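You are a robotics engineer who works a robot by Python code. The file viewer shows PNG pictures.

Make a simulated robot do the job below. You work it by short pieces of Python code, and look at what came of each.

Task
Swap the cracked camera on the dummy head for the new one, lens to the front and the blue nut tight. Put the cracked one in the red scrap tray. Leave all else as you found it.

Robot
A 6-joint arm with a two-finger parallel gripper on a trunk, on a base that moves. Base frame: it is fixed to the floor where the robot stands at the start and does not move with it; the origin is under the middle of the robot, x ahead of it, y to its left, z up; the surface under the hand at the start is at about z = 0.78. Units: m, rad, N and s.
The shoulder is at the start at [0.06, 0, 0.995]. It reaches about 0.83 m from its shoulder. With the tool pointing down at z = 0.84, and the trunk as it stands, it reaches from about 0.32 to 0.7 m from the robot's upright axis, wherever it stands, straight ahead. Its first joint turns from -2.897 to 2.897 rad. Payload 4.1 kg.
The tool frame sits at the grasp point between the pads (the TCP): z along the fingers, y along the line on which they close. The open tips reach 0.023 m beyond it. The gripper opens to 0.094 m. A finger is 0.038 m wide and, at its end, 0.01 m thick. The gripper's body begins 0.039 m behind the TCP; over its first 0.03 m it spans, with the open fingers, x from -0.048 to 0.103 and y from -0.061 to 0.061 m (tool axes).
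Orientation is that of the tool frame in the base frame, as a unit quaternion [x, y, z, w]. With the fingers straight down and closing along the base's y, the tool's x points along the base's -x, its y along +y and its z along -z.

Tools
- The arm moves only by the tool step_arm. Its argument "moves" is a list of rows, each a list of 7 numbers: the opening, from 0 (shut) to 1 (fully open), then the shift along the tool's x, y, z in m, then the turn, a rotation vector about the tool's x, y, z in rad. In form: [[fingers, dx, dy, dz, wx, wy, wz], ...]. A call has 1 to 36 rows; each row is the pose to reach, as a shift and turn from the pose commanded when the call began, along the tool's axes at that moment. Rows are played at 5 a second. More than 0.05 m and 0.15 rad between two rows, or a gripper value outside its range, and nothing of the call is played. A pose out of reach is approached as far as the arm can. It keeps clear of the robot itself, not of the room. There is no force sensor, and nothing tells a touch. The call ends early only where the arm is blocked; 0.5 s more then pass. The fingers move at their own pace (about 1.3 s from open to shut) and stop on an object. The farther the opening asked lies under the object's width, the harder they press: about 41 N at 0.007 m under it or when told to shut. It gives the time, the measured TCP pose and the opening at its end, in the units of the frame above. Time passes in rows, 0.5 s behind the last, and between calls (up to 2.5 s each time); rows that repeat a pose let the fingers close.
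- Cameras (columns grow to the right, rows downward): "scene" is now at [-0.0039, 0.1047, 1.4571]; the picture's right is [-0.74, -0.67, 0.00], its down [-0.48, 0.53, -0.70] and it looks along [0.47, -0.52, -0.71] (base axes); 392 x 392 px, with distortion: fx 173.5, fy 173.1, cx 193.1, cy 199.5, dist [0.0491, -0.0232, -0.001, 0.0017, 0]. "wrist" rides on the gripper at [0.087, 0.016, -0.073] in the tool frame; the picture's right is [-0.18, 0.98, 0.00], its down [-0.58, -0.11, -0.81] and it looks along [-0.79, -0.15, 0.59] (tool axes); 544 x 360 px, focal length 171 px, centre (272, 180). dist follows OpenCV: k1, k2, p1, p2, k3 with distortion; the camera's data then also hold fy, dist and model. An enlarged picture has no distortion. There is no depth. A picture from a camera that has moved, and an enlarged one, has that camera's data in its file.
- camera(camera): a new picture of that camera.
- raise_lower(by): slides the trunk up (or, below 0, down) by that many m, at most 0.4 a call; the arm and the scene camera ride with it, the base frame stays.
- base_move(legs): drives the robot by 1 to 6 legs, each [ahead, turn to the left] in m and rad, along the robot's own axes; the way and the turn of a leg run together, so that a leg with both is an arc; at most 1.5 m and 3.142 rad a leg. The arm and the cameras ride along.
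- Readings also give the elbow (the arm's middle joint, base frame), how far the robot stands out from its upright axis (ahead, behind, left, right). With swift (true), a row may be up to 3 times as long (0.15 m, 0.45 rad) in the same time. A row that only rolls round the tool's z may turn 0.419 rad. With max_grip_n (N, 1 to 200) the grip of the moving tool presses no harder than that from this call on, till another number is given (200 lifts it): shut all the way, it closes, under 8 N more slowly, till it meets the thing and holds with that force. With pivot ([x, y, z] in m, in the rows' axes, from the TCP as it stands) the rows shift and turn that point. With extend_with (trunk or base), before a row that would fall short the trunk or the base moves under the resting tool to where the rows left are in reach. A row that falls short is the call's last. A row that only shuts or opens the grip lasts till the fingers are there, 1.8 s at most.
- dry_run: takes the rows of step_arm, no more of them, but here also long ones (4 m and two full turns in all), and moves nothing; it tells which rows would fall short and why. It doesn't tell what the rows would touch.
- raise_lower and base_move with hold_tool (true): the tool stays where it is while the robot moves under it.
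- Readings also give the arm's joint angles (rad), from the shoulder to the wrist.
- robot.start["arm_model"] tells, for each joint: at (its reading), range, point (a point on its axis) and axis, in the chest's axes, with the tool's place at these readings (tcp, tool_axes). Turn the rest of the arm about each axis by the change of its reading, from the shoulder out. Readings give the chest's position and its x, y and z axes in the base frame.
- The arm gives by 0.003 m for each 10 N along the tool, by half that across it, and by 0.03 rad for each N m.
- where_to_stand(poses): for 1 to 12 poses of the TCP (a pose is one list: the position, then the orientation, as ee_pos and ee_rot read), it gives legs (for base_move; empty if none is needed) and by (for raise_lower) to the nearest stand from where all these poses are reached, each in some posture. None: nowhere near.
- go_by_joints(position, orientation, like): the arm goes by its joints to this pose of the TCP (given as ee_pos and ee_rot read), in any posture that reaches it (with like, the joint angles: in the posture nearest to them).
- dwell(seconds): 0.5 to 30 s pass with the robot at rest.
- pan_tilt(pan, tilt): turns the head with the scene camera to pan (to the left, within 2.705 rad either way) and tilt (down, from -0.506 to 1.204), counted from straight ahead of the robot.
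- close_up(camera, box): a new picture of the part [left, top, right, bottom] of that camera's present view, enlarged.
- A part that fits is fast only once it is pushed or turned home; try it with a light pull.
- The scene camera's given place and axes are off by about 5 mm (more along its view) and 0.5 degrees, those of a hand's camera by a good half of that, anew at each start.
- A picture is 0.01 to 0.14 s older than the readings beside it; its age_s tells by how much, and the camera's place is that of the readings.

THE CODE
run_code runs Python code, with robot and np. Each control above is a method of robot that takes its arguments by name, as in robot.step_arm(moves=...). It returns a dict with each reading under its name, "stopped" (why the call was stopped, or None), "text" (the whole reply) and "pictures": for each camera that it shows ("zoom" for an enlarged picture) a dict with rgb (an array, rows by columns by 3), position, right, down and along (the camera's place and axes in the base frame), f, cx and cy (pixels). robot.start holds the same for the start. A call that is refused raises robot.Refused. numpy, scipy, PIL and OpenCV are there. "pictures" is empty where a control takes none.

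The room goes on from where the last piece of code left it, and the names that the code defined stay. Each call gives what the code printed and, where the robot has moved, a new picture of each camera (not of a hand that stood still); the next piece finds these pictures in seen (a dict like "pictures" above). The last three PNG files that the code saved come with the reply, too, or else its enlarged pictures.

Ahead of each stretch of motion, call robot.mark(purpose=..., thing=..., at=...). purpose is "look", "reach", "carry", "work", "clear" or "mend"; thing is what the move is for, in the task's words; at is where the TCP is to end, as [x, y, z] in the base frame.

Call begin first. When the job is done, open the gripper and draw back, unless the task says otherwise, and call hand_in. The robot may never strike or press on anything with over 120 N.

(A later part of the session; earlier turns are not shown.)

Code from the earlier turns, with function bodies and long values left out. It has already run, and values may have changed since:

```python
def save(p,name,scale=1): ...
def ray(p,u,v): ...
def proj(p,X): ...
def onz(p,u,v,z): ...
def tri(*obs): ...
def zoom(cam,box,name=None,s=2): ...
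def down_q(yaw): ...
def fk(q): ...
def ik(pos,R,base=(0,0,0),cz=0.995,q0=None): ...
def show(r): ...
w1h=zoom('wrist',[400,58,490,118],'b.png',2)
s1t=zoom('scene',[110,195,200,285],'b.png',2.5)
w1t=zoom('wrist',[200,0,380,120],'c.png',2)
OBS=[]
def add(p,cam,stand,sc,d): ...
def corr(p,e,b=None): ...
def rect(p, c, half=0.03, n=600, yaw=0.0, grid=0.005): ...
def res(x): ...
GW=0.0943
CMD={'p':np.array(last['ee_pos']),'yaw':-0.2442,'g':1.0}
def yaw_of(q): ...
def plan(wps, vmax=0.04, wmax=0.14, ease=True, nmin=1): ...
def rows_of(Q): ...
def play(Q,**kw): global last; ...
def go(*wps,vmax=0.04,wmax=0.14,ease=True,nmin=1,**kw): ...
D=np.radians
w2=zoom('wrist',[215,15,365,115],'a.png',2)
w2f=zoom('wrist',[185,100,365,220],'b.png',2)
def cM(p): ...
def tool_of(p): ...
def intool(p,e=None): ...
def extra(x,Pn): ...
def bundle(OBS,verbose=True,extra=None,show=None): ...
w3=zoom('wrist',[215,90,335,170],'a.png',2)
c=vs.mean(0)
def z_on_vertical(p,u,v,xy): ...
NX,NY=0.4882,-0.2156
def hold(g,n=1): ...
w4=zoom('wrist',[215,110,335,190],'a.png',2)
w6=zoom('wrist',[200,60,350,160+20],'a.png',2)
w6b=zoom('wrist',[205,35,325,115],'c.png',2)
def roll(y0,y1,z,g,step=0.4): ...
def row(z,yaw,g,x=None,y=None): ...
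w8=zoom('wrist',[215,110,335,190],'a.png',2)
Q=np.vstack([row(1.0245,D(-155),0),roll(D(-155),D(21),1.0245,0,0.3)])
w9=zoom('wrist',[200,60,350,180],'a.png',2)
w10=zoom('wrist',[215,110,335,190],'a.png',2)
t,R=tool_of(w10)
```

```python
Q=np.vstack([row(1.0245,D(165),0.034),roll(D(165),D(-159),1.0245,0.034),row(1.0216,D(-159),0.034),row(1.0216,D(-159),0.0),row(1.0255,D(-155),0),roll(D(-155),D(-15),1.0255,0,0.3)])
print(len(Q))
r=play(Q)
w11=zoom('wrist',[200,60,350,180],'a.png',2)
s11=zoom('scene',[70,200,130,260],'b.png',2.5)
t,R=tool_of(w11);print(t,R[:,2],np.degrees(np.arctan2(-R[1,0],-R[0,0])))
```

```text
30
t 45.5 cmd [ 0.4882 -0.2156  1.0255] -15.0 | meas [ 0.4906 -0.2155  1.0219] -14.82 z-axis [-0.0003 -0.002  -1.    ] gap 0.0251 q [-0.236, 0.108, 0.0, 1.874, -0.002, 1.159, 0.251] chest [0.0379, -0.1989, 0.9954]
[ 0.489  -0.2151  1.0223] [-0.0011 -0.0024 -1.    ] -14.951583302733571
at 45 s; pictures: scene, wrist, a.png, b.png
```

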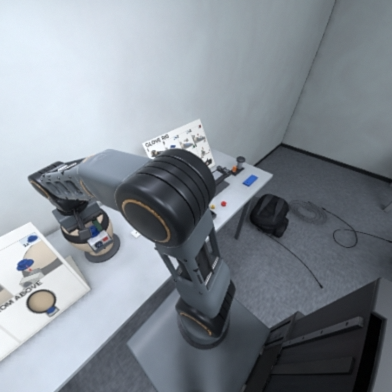

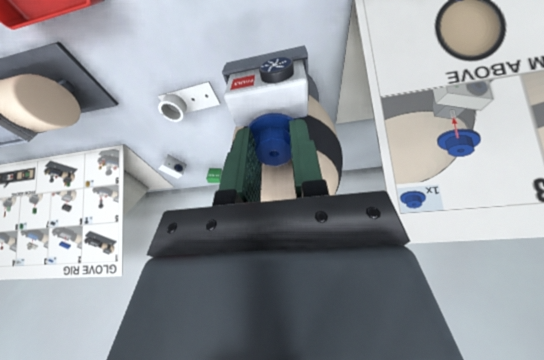

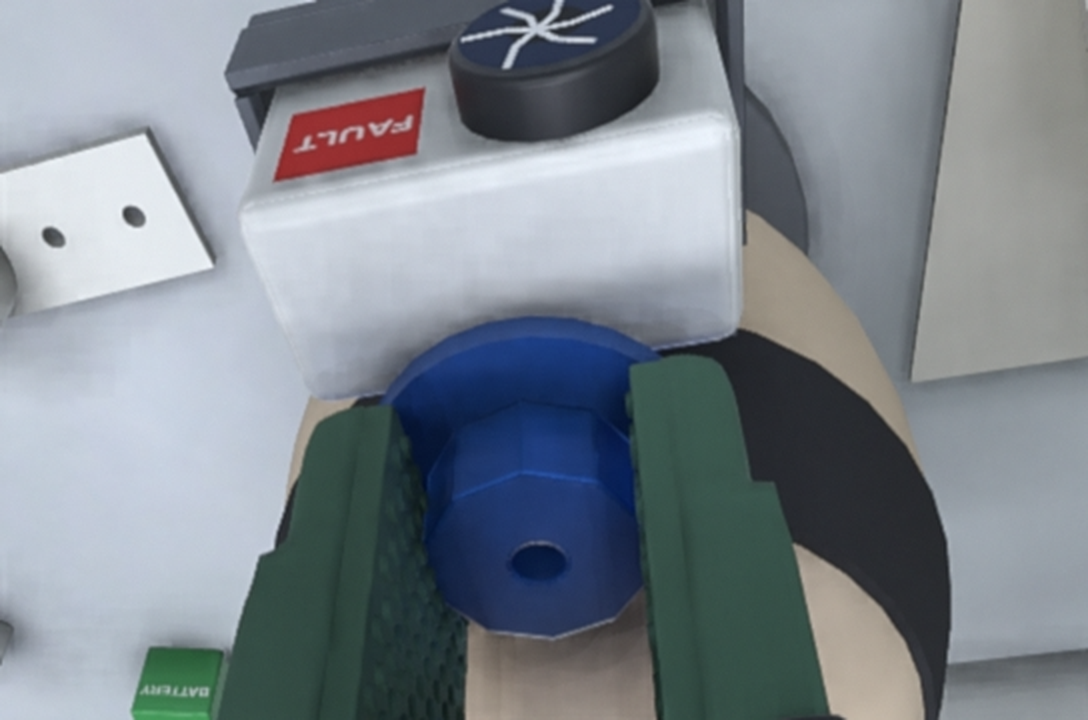

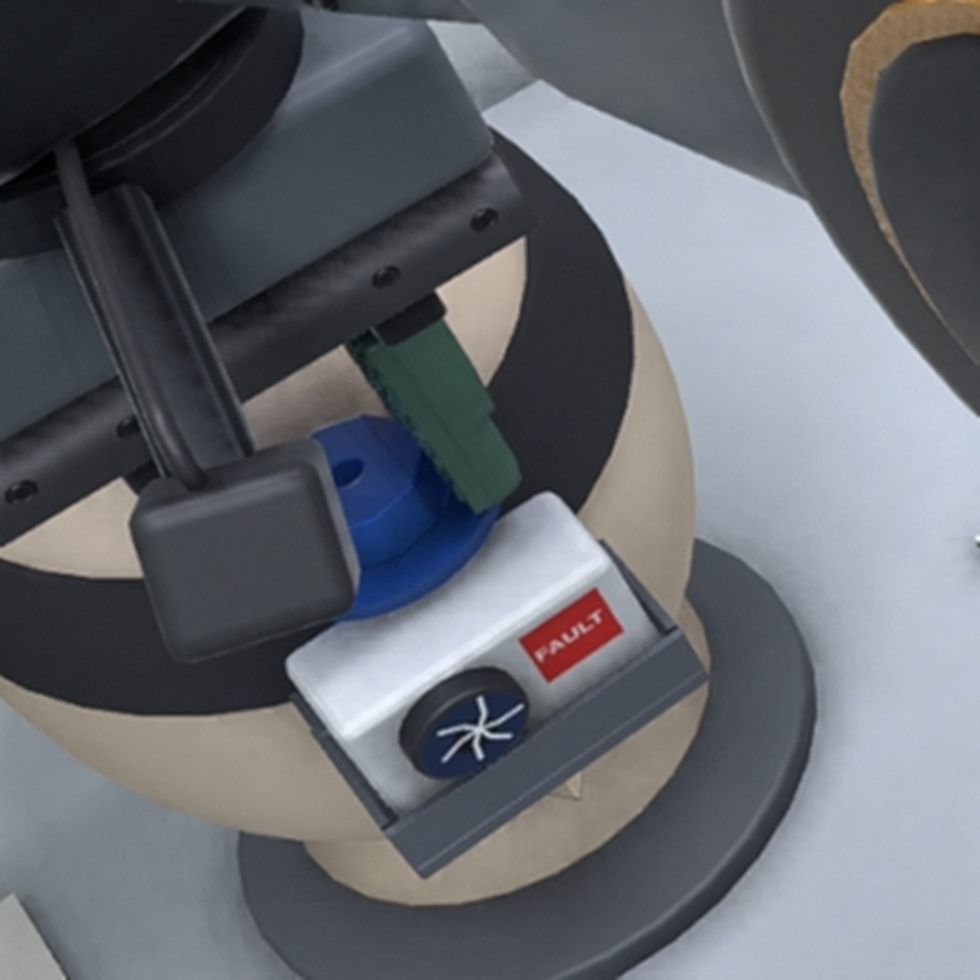

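```python
r=play(roll(D(-15),D(165),1.0255,0,0.3))
w12=zoom('wrist',[215,110,335,190],'a.png',2)
s12=zoom('scene',[70,200,130,260],'b.png',2.5)
t,R=tool_of(w12);print(t,R[:,2],np.degrees(np.arctan2(-R[1,0],-R[0,0])))
```

```text
t 48.2 cmd [ 0.4882 -0.2156  1.0255] 165.0 | meas [ 0.4904 -0.2156  1.0225] 164.94 z-axis [ 0.0028  0.0057 -1.    ] gap 0.0251 q [-0.234, 0.105, 0.0, 1.878, 0.007, 1.155, -2.894] chest [0.038, -0.1988, 0.9954]
[ 0.4892 -0.2154  1.0213] [ 0.0025  0.0055 -1.    ] 164.99042827990735
at 48 s; pictures: scene, wrist, a.png, b.png
```

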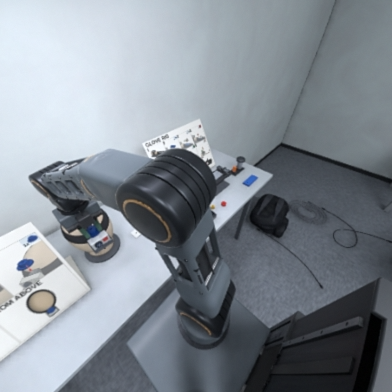

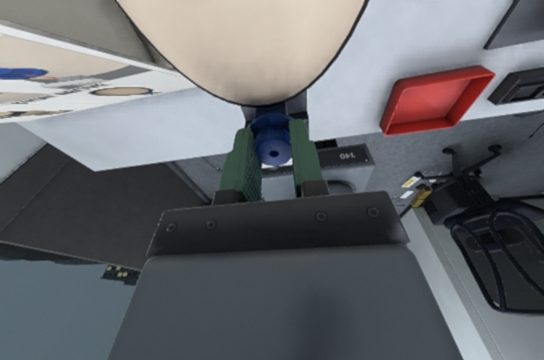

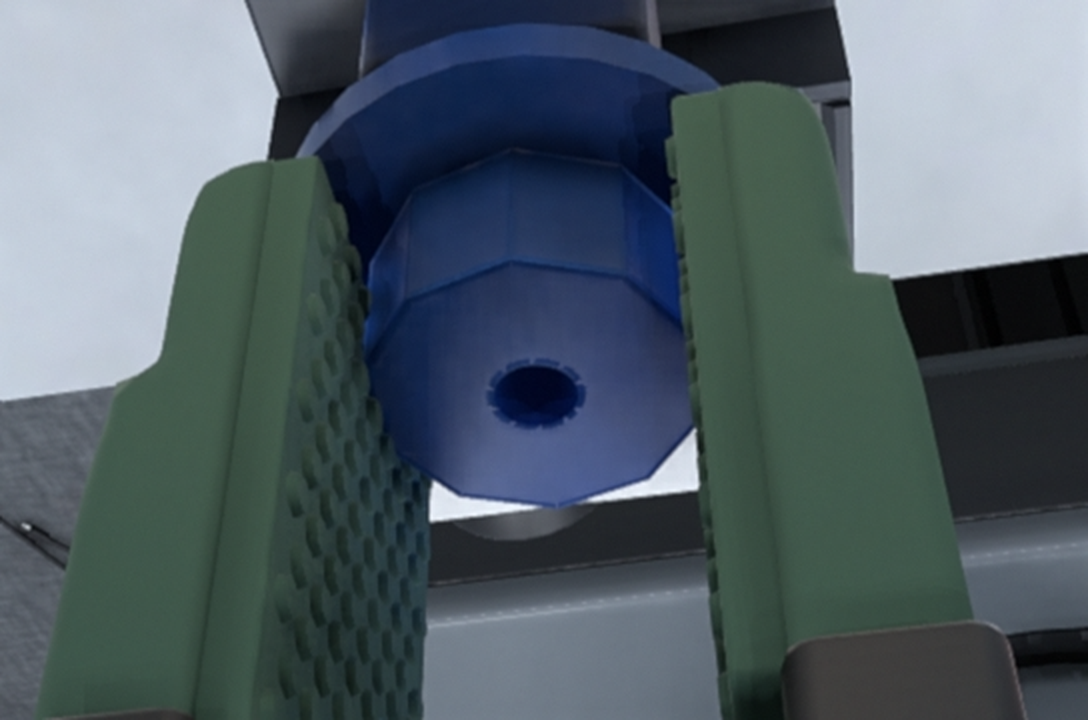

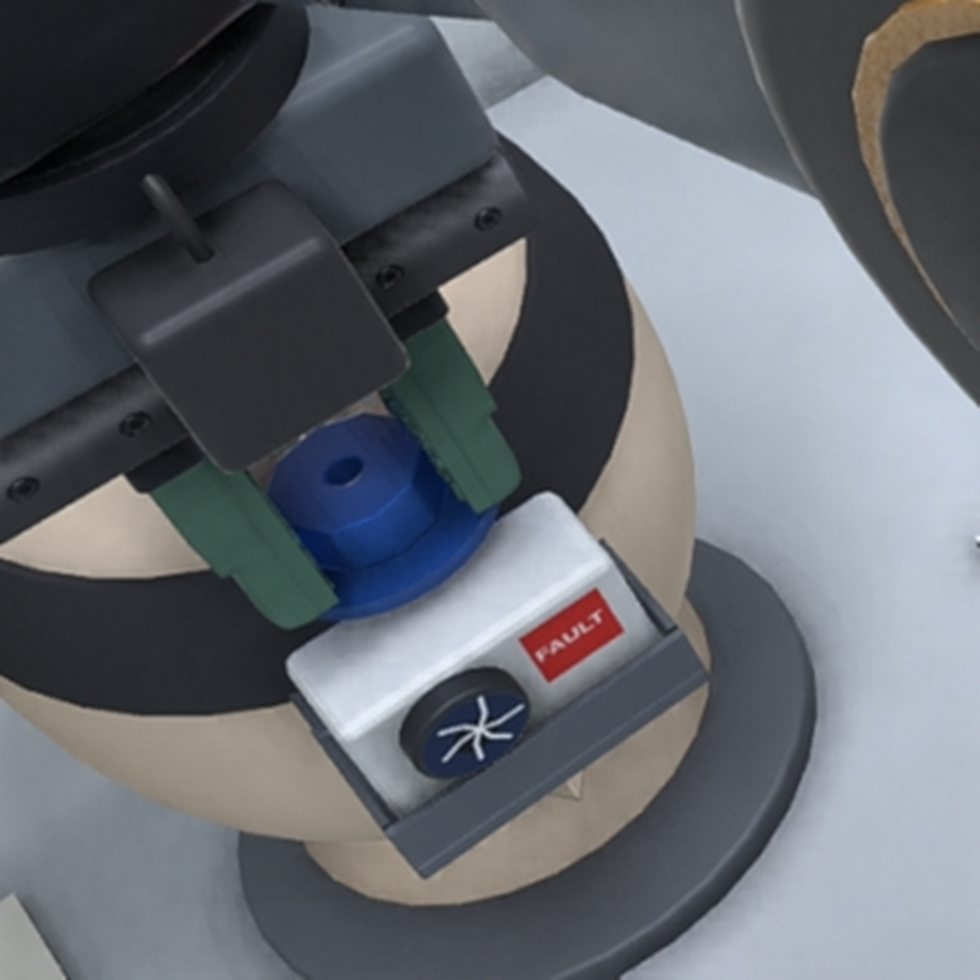

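```python
Q=np.vstack([row(1.0255,D(165),0.034),roll(D(165),D(-162),1.0255,0.034),row(1.0224,D(-162),0.034),row(1.0224,D(-162),0.0),row(1.0262,D(-158),0),roll(D(-158),D(-15),1.0262,0,0.3)])
r=play(Q)
w13=zoom('wrist',[200,60,350,180],'a.png',2)
s13=zoom('scene',[70,200,130,260],'b.png',2.5)
t,R=tool_of(w13);print(t,R[:,2],np.degrees(np.arctan2(-R[1,0],-R[0,0])))
```

```text
t 55.8 cmd [ 0.4882 -0.2156  1.0262] -15.0 | meas [ 0.4906 -0.2155  1.022 ] -14.82 z-axis [ 0.0017 -0.0022 -1.    ] gap 0.0263 q [-0.237, 0.106, 0.0, 1.876, 0.0, 1.157, 0.253] chest [0.038, -0.1992, 0.9954]
[ 0.4884 -0.2149  1.0206] [ 0.0011  0.0001 -1.    ] -14.974887257034595
at 56 s; pictures: scene, wrist, a.png, b.png
```

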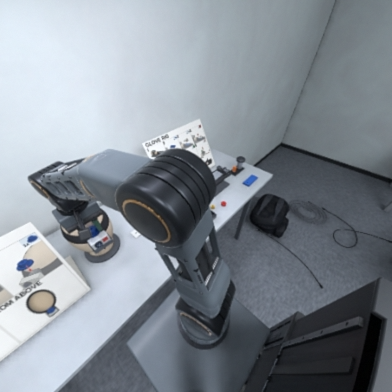

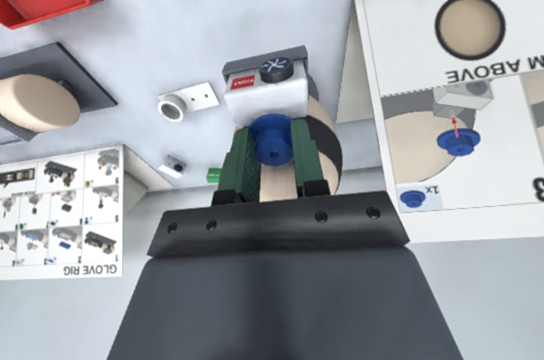

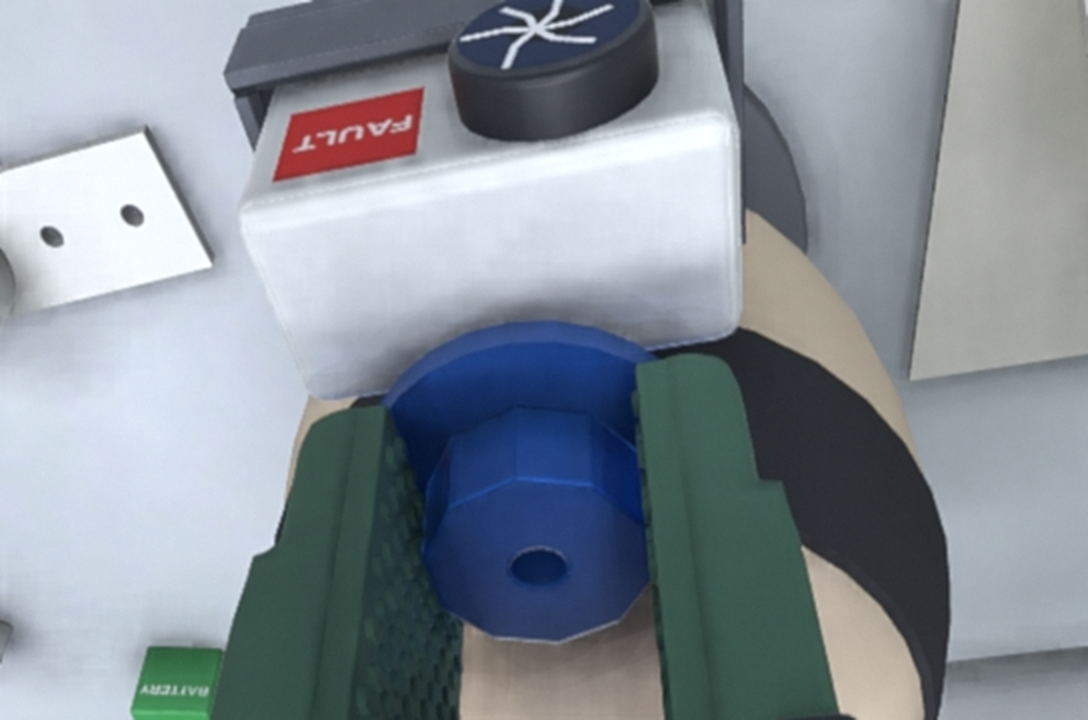

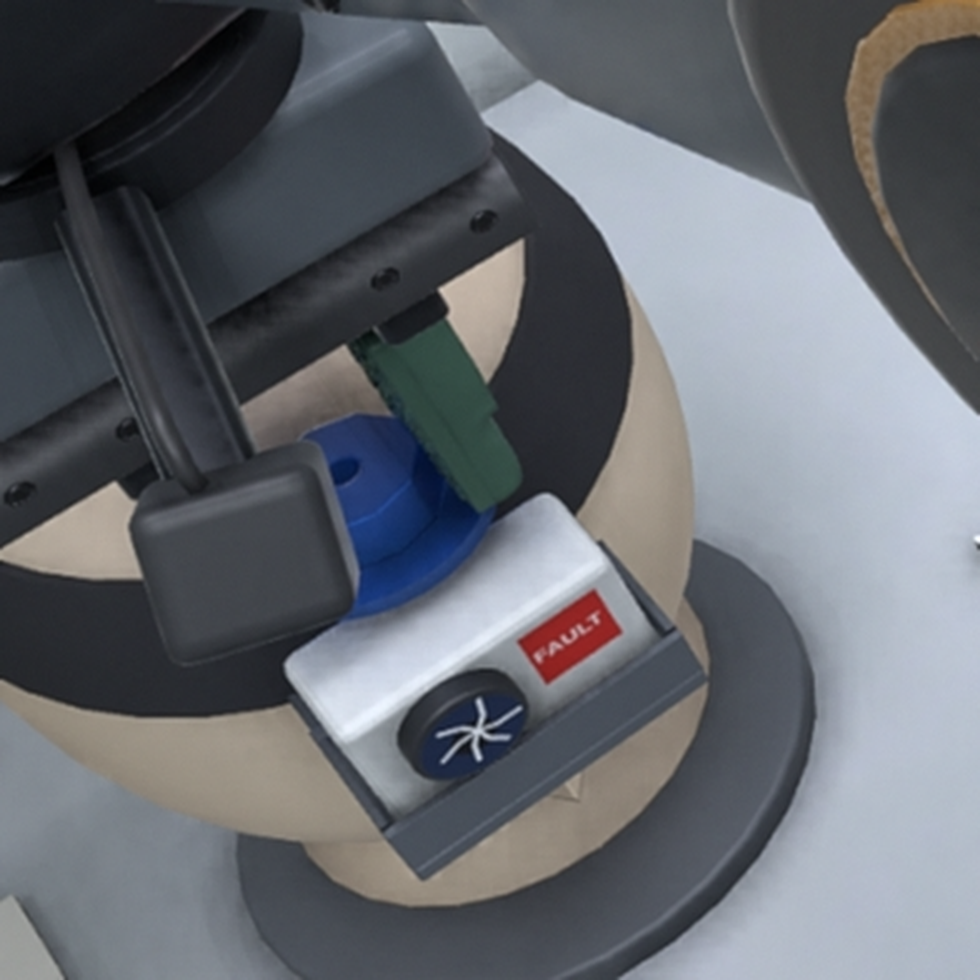

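```python
r=play(roll(D(-15),D(165),1.0262,0,0.3))
w14=zoom('wrist',[215,110,335,190],'a.png',2)
s14=zoom('scene',[70,200,130,260],'b.png',2.5)
t,R=tool_of(w14);print(t,R[:,2],np.degrees(np.arctan2(-R[1,0],-R[0,0])))
```

```text
t 58.5 cmd [ 0.4882 -0.2156  1.0262] 165.0 | meas [ 0.4905 -0.2155  1.0225] 165.41 z-axis [-0.002   0.0003 -1.    ] gap 0.0263 q [-0.237, 0.108, 0.0, 1.874, 0.0, 1.161, -2.892] chest [0.0379, -0.1991, 0.9954]
[ 0.488  -0.216   1.0221] [-0.0013 -0.0005 -1.    ] 165.2573935296928
at 58 s; pictures: scene, wrist, a.png, b.png
```

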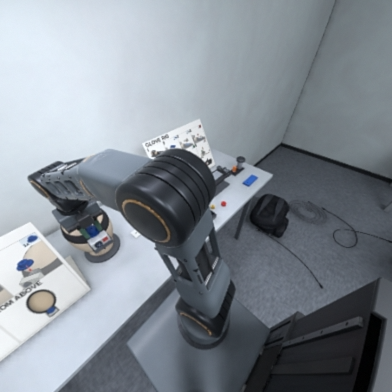

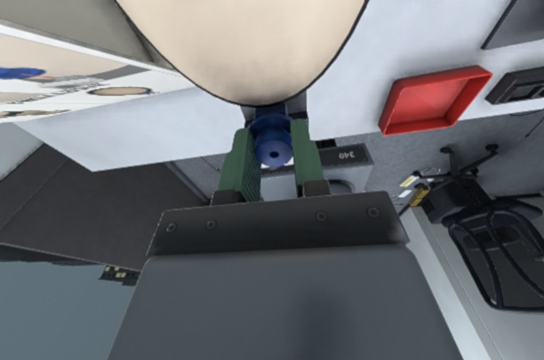

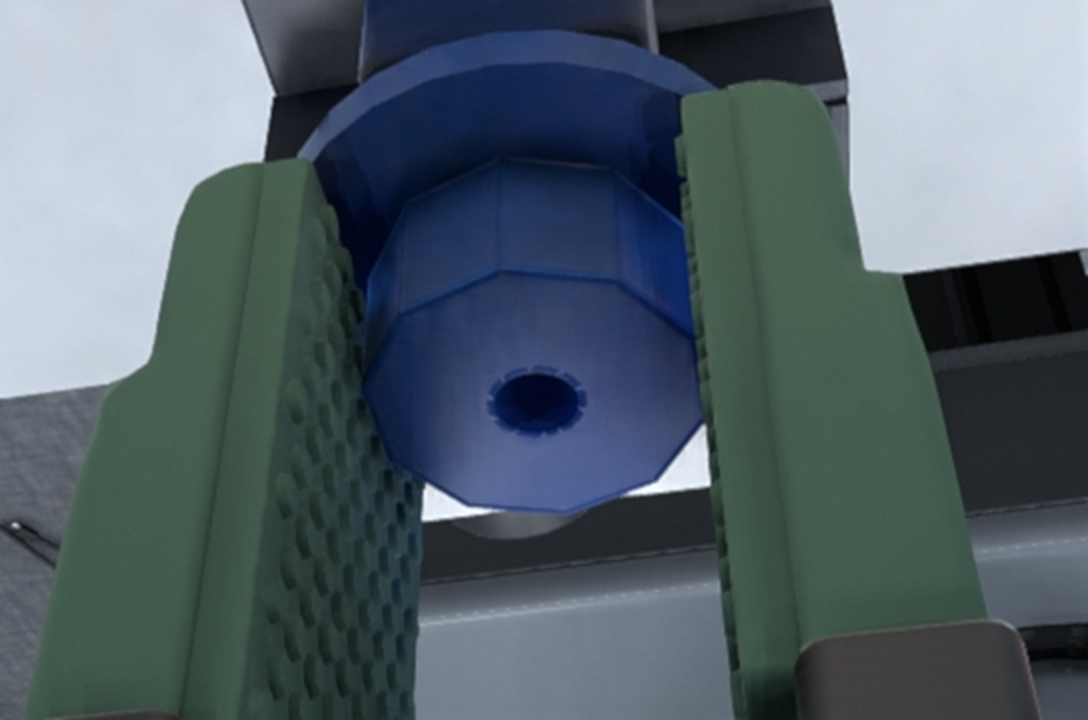

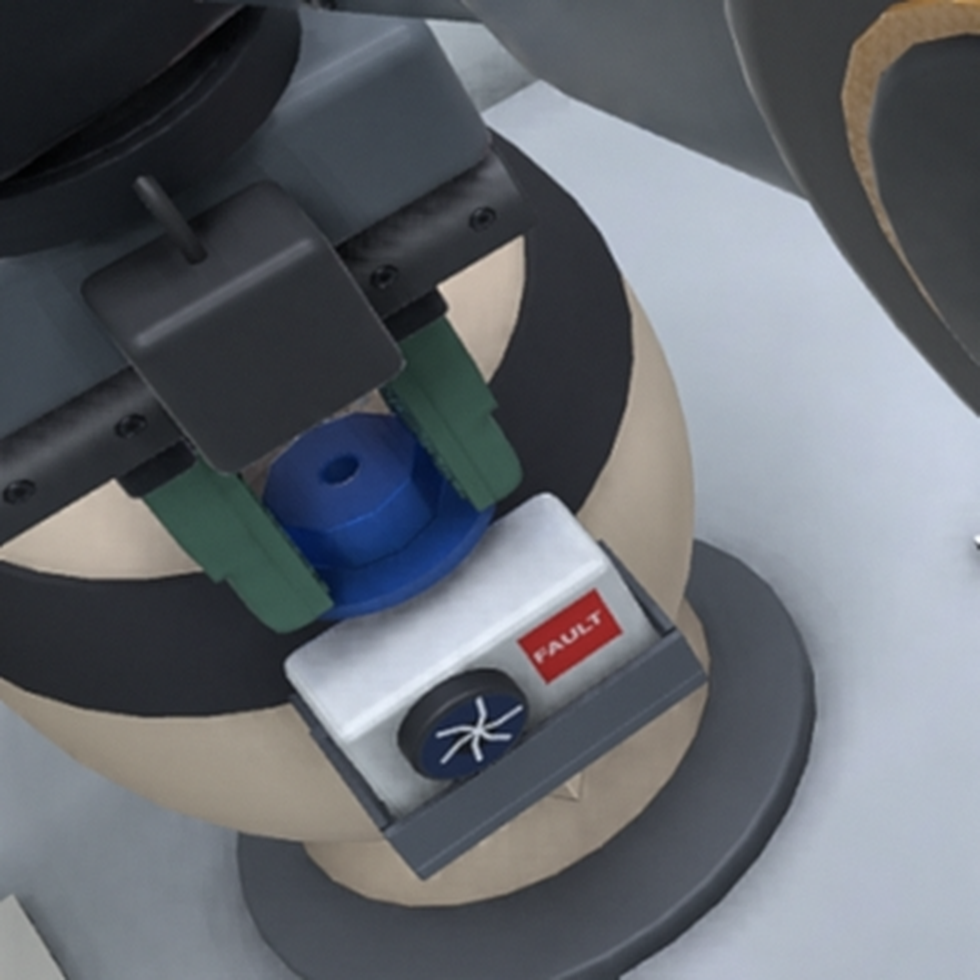

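```python
Q=np.vstack([row(1.0262,D(165),0.034),roll(D(165),D(-159),1.0262,0.034),row(1.0235,D(-159),0.034),row(1.0235,D(-159),0.0),row(1.0272,D(-155),0),roll(D(-155),D(21),1.0272,0,0.3)])
print(len(Q))
r=play(Q)
w15=zoom('wrist',[200,60,350,180],'a.png',2)
s15=zoom('scene',[70,200,130,260],'b.png',2.5)
t,R=tool_of(w15);print(t,R[:,2],np.degrees(np.arctan2(-R[1,0],-R[0,0])))
```

```text
32
t 66.3 cmd [ 0.4882 -0.2156  1.0272] 21.0 | meas [ 0.4893 -0.2157  1.0274] 21.2 z-axis [-0.0036 -0.0027 -1.    ] gap 0.0267 q [-0.236, 0.106, 0.0, 1.864, -0.002, 1.175, -0.374] chest [0.0377, -0.1991, 0.9955]
[ 0.4889 -0.216   1.0268] [-0.0012 -0.0004 -1.    ] 20.858452689485024
at 66 s; pictures: scene, wrist, a.png, b.png
```

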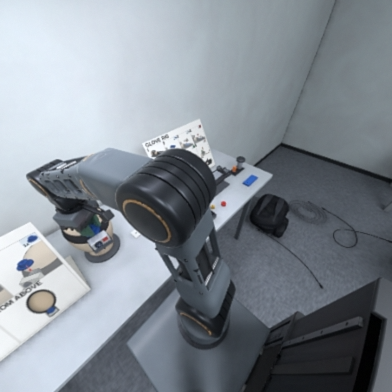

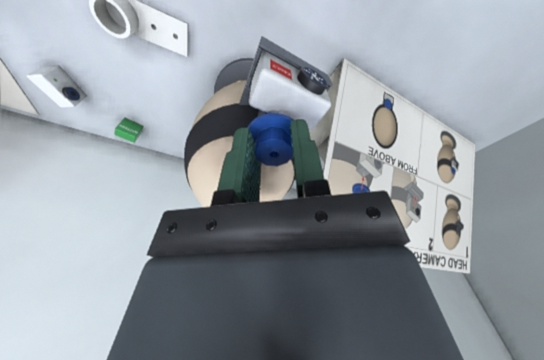

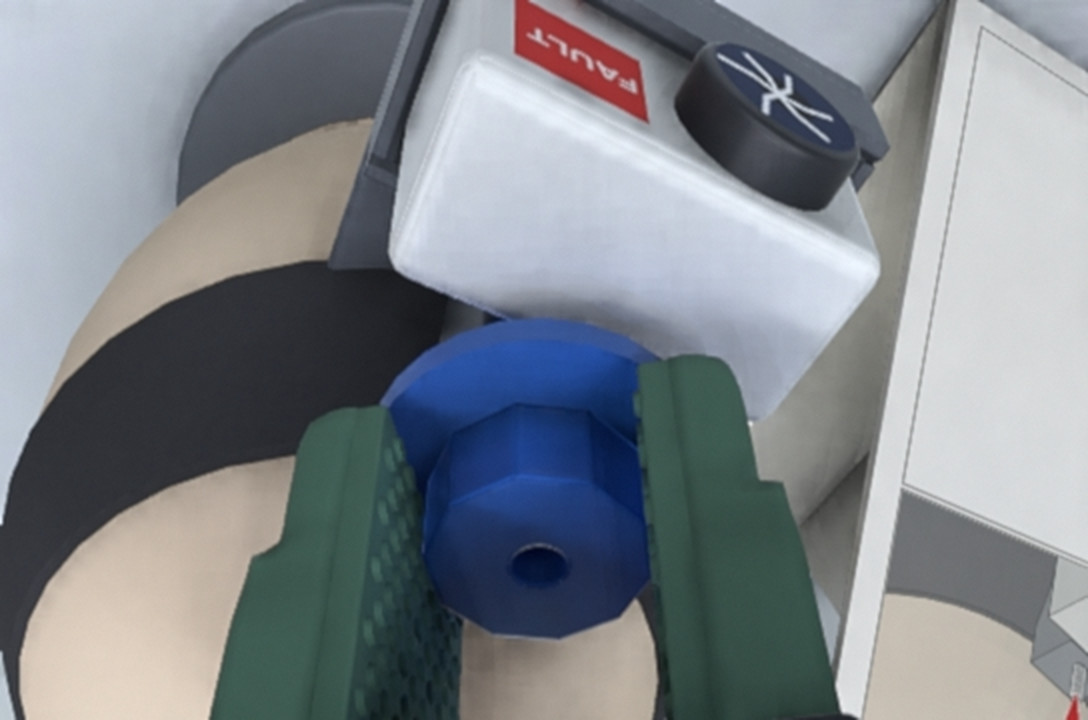

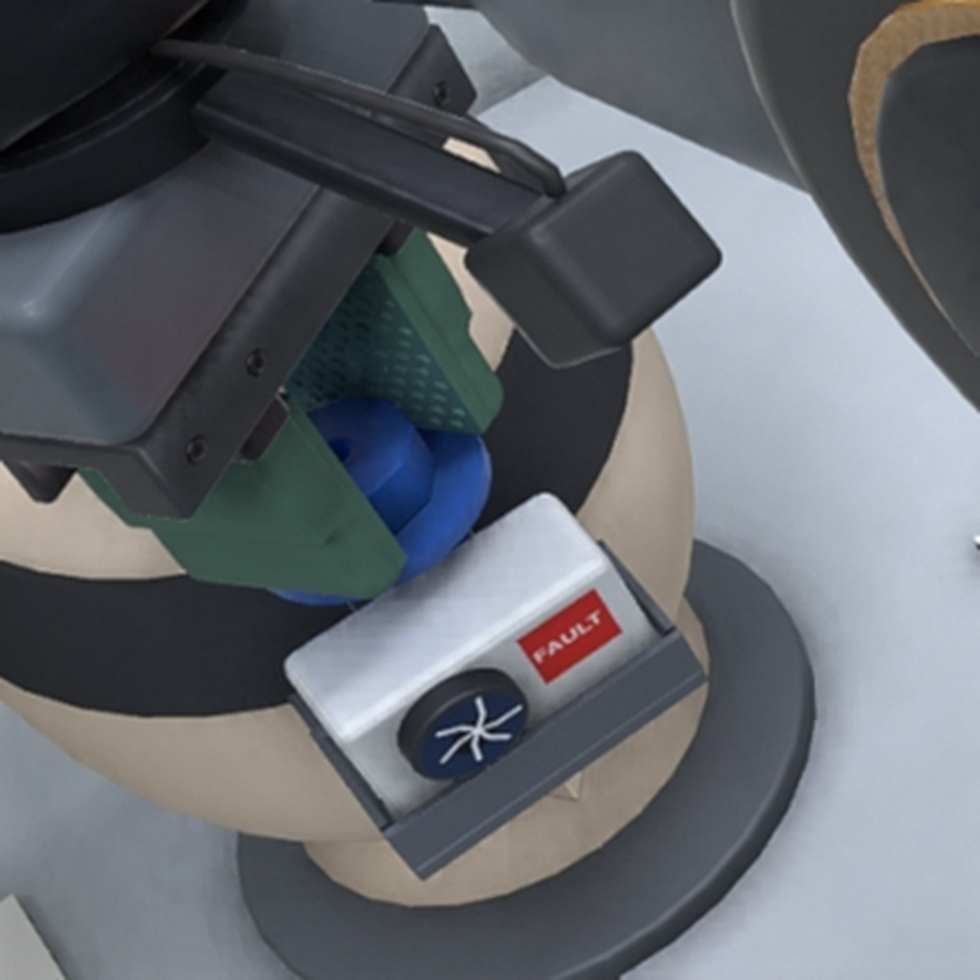

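```python
add(w6b,'w',1,2,{'crack':(620,286),'fTL':(438,479),'fTR':(220,519),'fBL':(452,372),'fBR':(251,413),'tTL':(932,180),'tTR':(148,351),'tBL':(899,102)})
add(w6,'w',1,2,{'h1':(131,222),'h2':(51,243),'p1':(211,272),'p2':(145,138)})
add(w9,'w',1,2,{'crack':(778,114),'fTL':(646,145),'fTR':(508,73),'fBL':(638,80),'fBR':(509,10),'cc':(957,-3),'ci':(982,32)})
add(s1t,'s',1,2.5,{'trayFL':(615,478)});add(w1t,'w',1,2,{'trayFL':(660,207),'trayFR':(314,277)})
add(w2f,'w',1,2,{'trayFL':(294,175),'trayNL':(43,153)});add(s1t,'s',1,2.5,{'trayNL':(780,632)})
zt0=None
OBS=[o for o in OBS if o[0]!='trayFR']
sB,P=bundle(OBS,extra=extra,show=['nut','crack','fTL','fTR','fBL','fBR','tTL','tTR','tBL','h1','h2','p1','p2','gb','tc','cc','nFL','nFR','nBL','nBR','batBL','trayFL','trayNL'])
ES=sB.x[:6];EW=sB.x[6:12];B0=sB.x[12:15]
print('tray FR',onz(corr(w1t,EW),314/2,277/2,P['trayFL'][2]))
e=onz(corr(w3,EW),530/2,78/2,0.9938);print('flange edge',e,np.linalg.norm(e[:2]-c[:2]),z_on_vertical(corr(w3,EW),529/2,54/2,e[:2]))
print('nut in tool now',z_on_vertical(intool(w15),540/2,564/2,np.array([0,0])), z_on_vertical(intool(w4),536/2,399/2,np.array([0,0])))
```

```text
scene [-0.0066  0.0027 -0.0026  0.0001 -0.0027  0.0012] wrist [-0.0015  0.0017 -0.0008 -0.0023  0.0009  0.0014] base0 [-0.0009 -0.002   0.0027] rms 0.6131248048133014
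per-view [[-0.0002 -0.0002  0.      0.0002 -0.0003  0.0001]
 [-0.0001 -0.0002 -0.0002  0.0002  0.0003  0.0002]
 [ 0.0001  0.0002 -0.     -0.      0.0003 -0.    ]
 [-0.0001  0.0001  0.0003 -0.0005 -0.     -0.0004]
 [ 0.0002 -0.0002 -0.0008  0.0002  0.      0.0001]
 [ 0.0002  0.0006  0.0003 -0.0003  0.0001 -0.    ]
 [-0.      0.0001 -0.     -0.0001 -0.     -0.0001]
 [ 0.0001 -0.0003  0.0004  0.0001 -0.0002  0.0002]
 [-0.0003  0.0001 -0.0002  0.0001 -0.0001 -0.0001]]
nut [ 0.4886 -0.2153  1.007 ]
crack [ 0.448  -0.1963  0.9776]
fTL [ 0.4503 -0.2114  0.9859]
fTR [ 0.4462 -0.2266  0.9857]
fBL [ 0.4503 -0.2112  0.9702]
fBR [ 0.4461 -0.2265  0.9703]
tTL [ 0.4566 -0.1755  0.9633]
tTR [ 0.4412 -0.2338  0.9629]
tBL [ 0.4568 -0.1758  0.9457]
h1 [ 0.5044 -0.3578  0.7858]
h2 [ 0.4985 -0.3849  0.7864]
p1 [ 0.5274 -0.3458  0.7867]
p2 [ 0.4878 -0.3381  0.7832]
gb [ 0.4448 -0.5252  0.7851]
tc [0.4387 0.3914 0.7789]
cc [ 0.4858 -0.1014  0.7847]
nFL [ 0.6331 -0.5479  0.8154]
nFR [ 0.5814 -0.5598  0.8165]
nBL [ 0.6372 -0.5704  0.8181]
nBR [ 0.5872 -0.583   0.8168]
batBL [ 0.686  -0.4703  0.7805]
trayFL [ 0.3547 -0.3864  0.8126]
trayNL [ 0.2624 -0.3607  0.8167]
tray FR [ 0.3215 -0.5054  0.8126]
flange edge [ 0.5107 -0.2107  0.9938] 0.021908163258127392 (np.float64(0.9900319010607923), np.float64(5.5870552660026526e-05))
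nut in tool now (np.float64(0.012658559780647602), np.float64(8.300269627098435e-05)) (np.float64(0.012327704103255982), np.float64(7.942187872531831e-05))
at 66 s; pictures: none, as the robot has not moved
```

```python
PX,PY=0.392,-0.312
robot.mark(purpose='carry',thing='blue nut (set aside on the table)',at=[PX,PY,0.8095])
Q1=plan([(NX,NY,1.047,D(21),0)],vmax=0.011,ease=False)
save_cmd=dict(CMD);CMD.update(p=Q1[-1][:3].copy(),yaw=Q1[-1][3],g=0)
Q2=plan([(0.465,-0.24,1.062,D(12),0),(0.40,-0.30,1.02,D(-5),0),(PX,PY,0.93,D(-15),0),(PX,PY,0.825,D(-15),0)],vmax=0.035)
CMD.update(save_cmd)
Q=np.vstack([Q1,Q2]);print(Q)
print(robot.dry_run(moves=rows_of(Q))['text'])
r=play(Q)
w16=zoom('wrist',[200,60,350,180],'a.png',2)
s16=zoom('scene',[70,200,130,260],'b.png',2.5)
s16b=zoom('scene',[110,215,170,275],'c.png',2.5)
t,R=tool_of(w16);print(t,R[:,2],np.degrees(np.arctan2(-R[1,0],-R[0,0])))
```

```text
[[ 0.4882 -0.2156  1.0371  0.3665  0.    ]
 [ 0.4882 -0.2156  1.047   0.3665  0.    ]
 [ 0.4777 -0.2269  1.0569  0.2901  0.    ]
 [ 0.4545 -0.25    1.0605  0.1575  0.    ]
 [ 0.4299 -0.2721  1.0502  0.0587  0.    ]
 [ 0.4076 -0.2922  1.0329 -0.0336  0.    ]
 [ 0.3969 -0.3045  1.0032 -0.1425  0.    ]
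 [ 0.3934 -0.3097  0.969  -0.2216  0.    ]
 [ 0.392  -0.312   0.9344 -0.2611  0.    ]
 [ 0.392  -0.312   0.8997 -0.2618  0.    ]
 [ 0.392  -0.312   0.8649 -0.2618  0.    ]
 [ 0.392  -0.312   0.8372 -0.2618  0.    ]
 [ 0.392  -0.312   0.825  -0.2618  0.    ]]
every row is in reach
t 69.3 cmd [ 0.392 -0.312  0.825] -15.0 | meas [ 0.3912 -0.3137  0.824 ] -14.82 z-axis [-0.0059  0.0008 -1.    ] gap 0.0267 q [0.077, 0.298, 0.0, 2.365, -0.003, 0.483, -0.058] chest [0.0377, -0.1992, 0.9954]
[ 0.3922 -0.3106  0.8221] [-0.0051  0.0006 -1.    ] -14.776852489260275
at 69 s; pictures: scene, wrist, a.png, b.png, c.png
```

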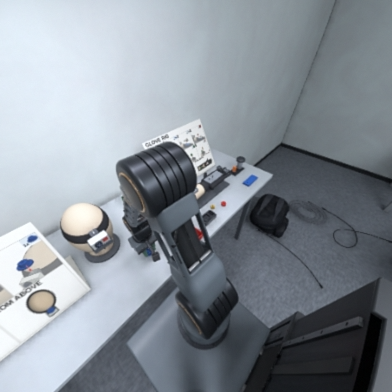

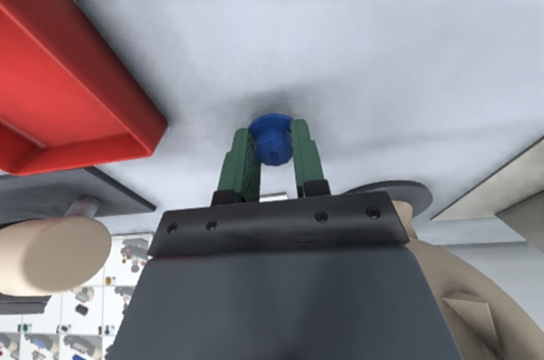

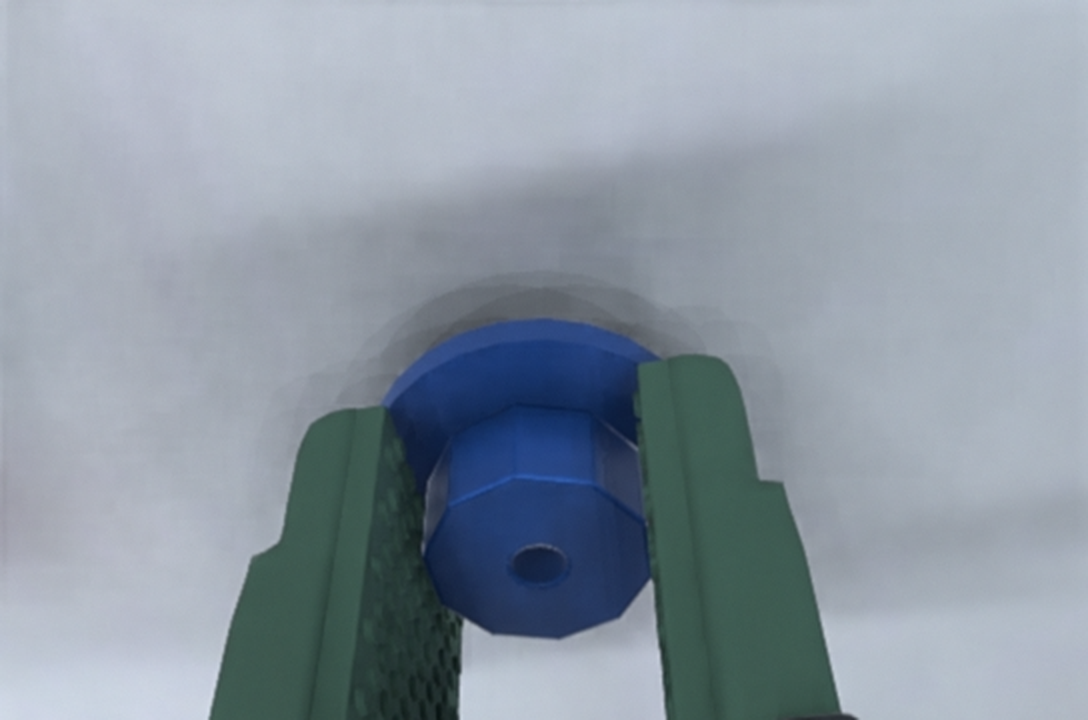

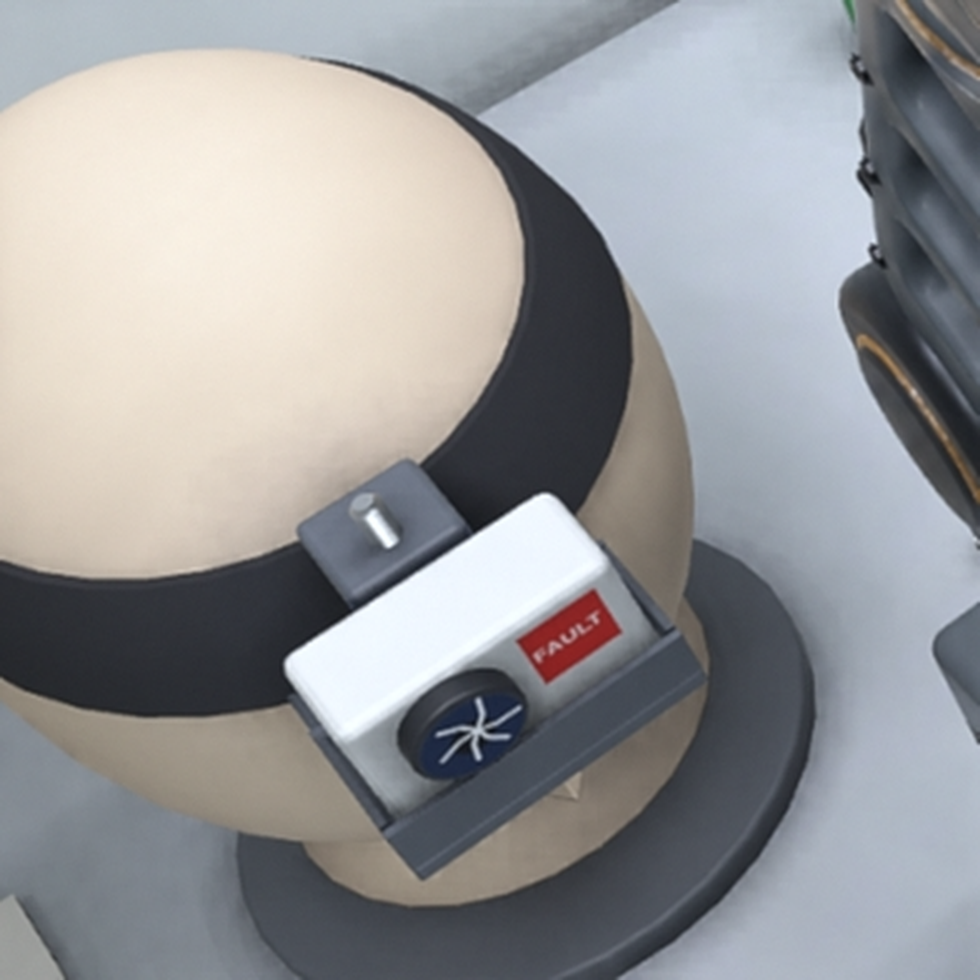

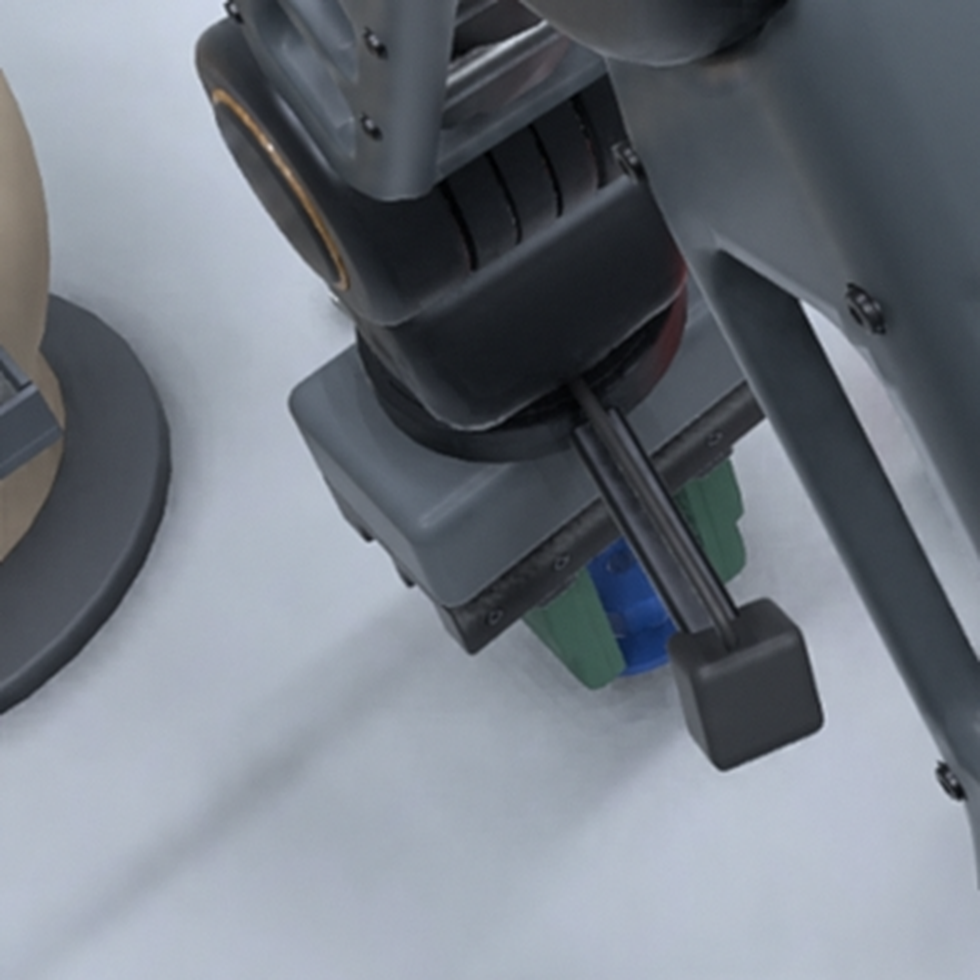

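```python
r=go((PX,PY,0.8095,D(-15),0),vmax=0.006,ease=False)
w17=zoom('wrist',[200,60,350,180],'c.png',2)
t,R=tool_of(w17);print(t,R[:,2])
print('stud',z_on_vertical(corr(s16,ES),364/2.5,503/2.5,P['nut'][:2]),z_on_vertical(corr(s16,ES),388/2.5,541/2.5,P['nut'][:2]))
yH=np.arctan2(*(P['tTL']-P['tTR'])[[1,0]])-np.pi/2;print('head yaw',np.degrees(yH))
yH=D(-14.9)
uH=np.array([np.cos(yH),np.sin(yH),0]);vH=np.array([-uH[1],uH[0],0])
C0=P['nut']-0.026*uH
def rr(p,e,z,half=.04,n=540): return rect(corr(p,e),[C0[0],C0[1],z],half,n,yH)
save(np.vstack([np.hstack([rr(s16,ES,.9895),rr(w2,EW,.9895)]),np.hstack([rr(w6,EW,.9895),rr(w15,EW,.9895)])]),'a.png')
save(np.vstack([np.hstack([rr(s16,ES,.9632),rr(w2,EW,.9632)]),np.hstack([rr(w6b,EW,.9632),rr(w1h,EW,.9632)])]),'b.png')
```

```text
t 70.2 cmd [ 0.392  -0.312   0.8095] -15.0 | meas [ 0.3918 -0.3146  0.8095] -14.82 z-axis [-0.0059  0.0008 -1.    ] gap 0.0266 q [0.08, 0.344, 0.0, 2.363, -0.005, 0.44, -0.061] chest [0.0374, -0.1984, 0.9956]
[ 0.3913 -0.3127  0.8085] [-0.0057  0.0004 -1.    ]
stud (np.float64(0.9999812400158975), np.float64(9.919327293065766e-05)) (np.float64(0.9875721574146741), np.float64(0.0005593962963443676))
head yaw -14.776727698471811
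at 70 s; pictures: scene, wrist, c.png, a.png, b.png
```

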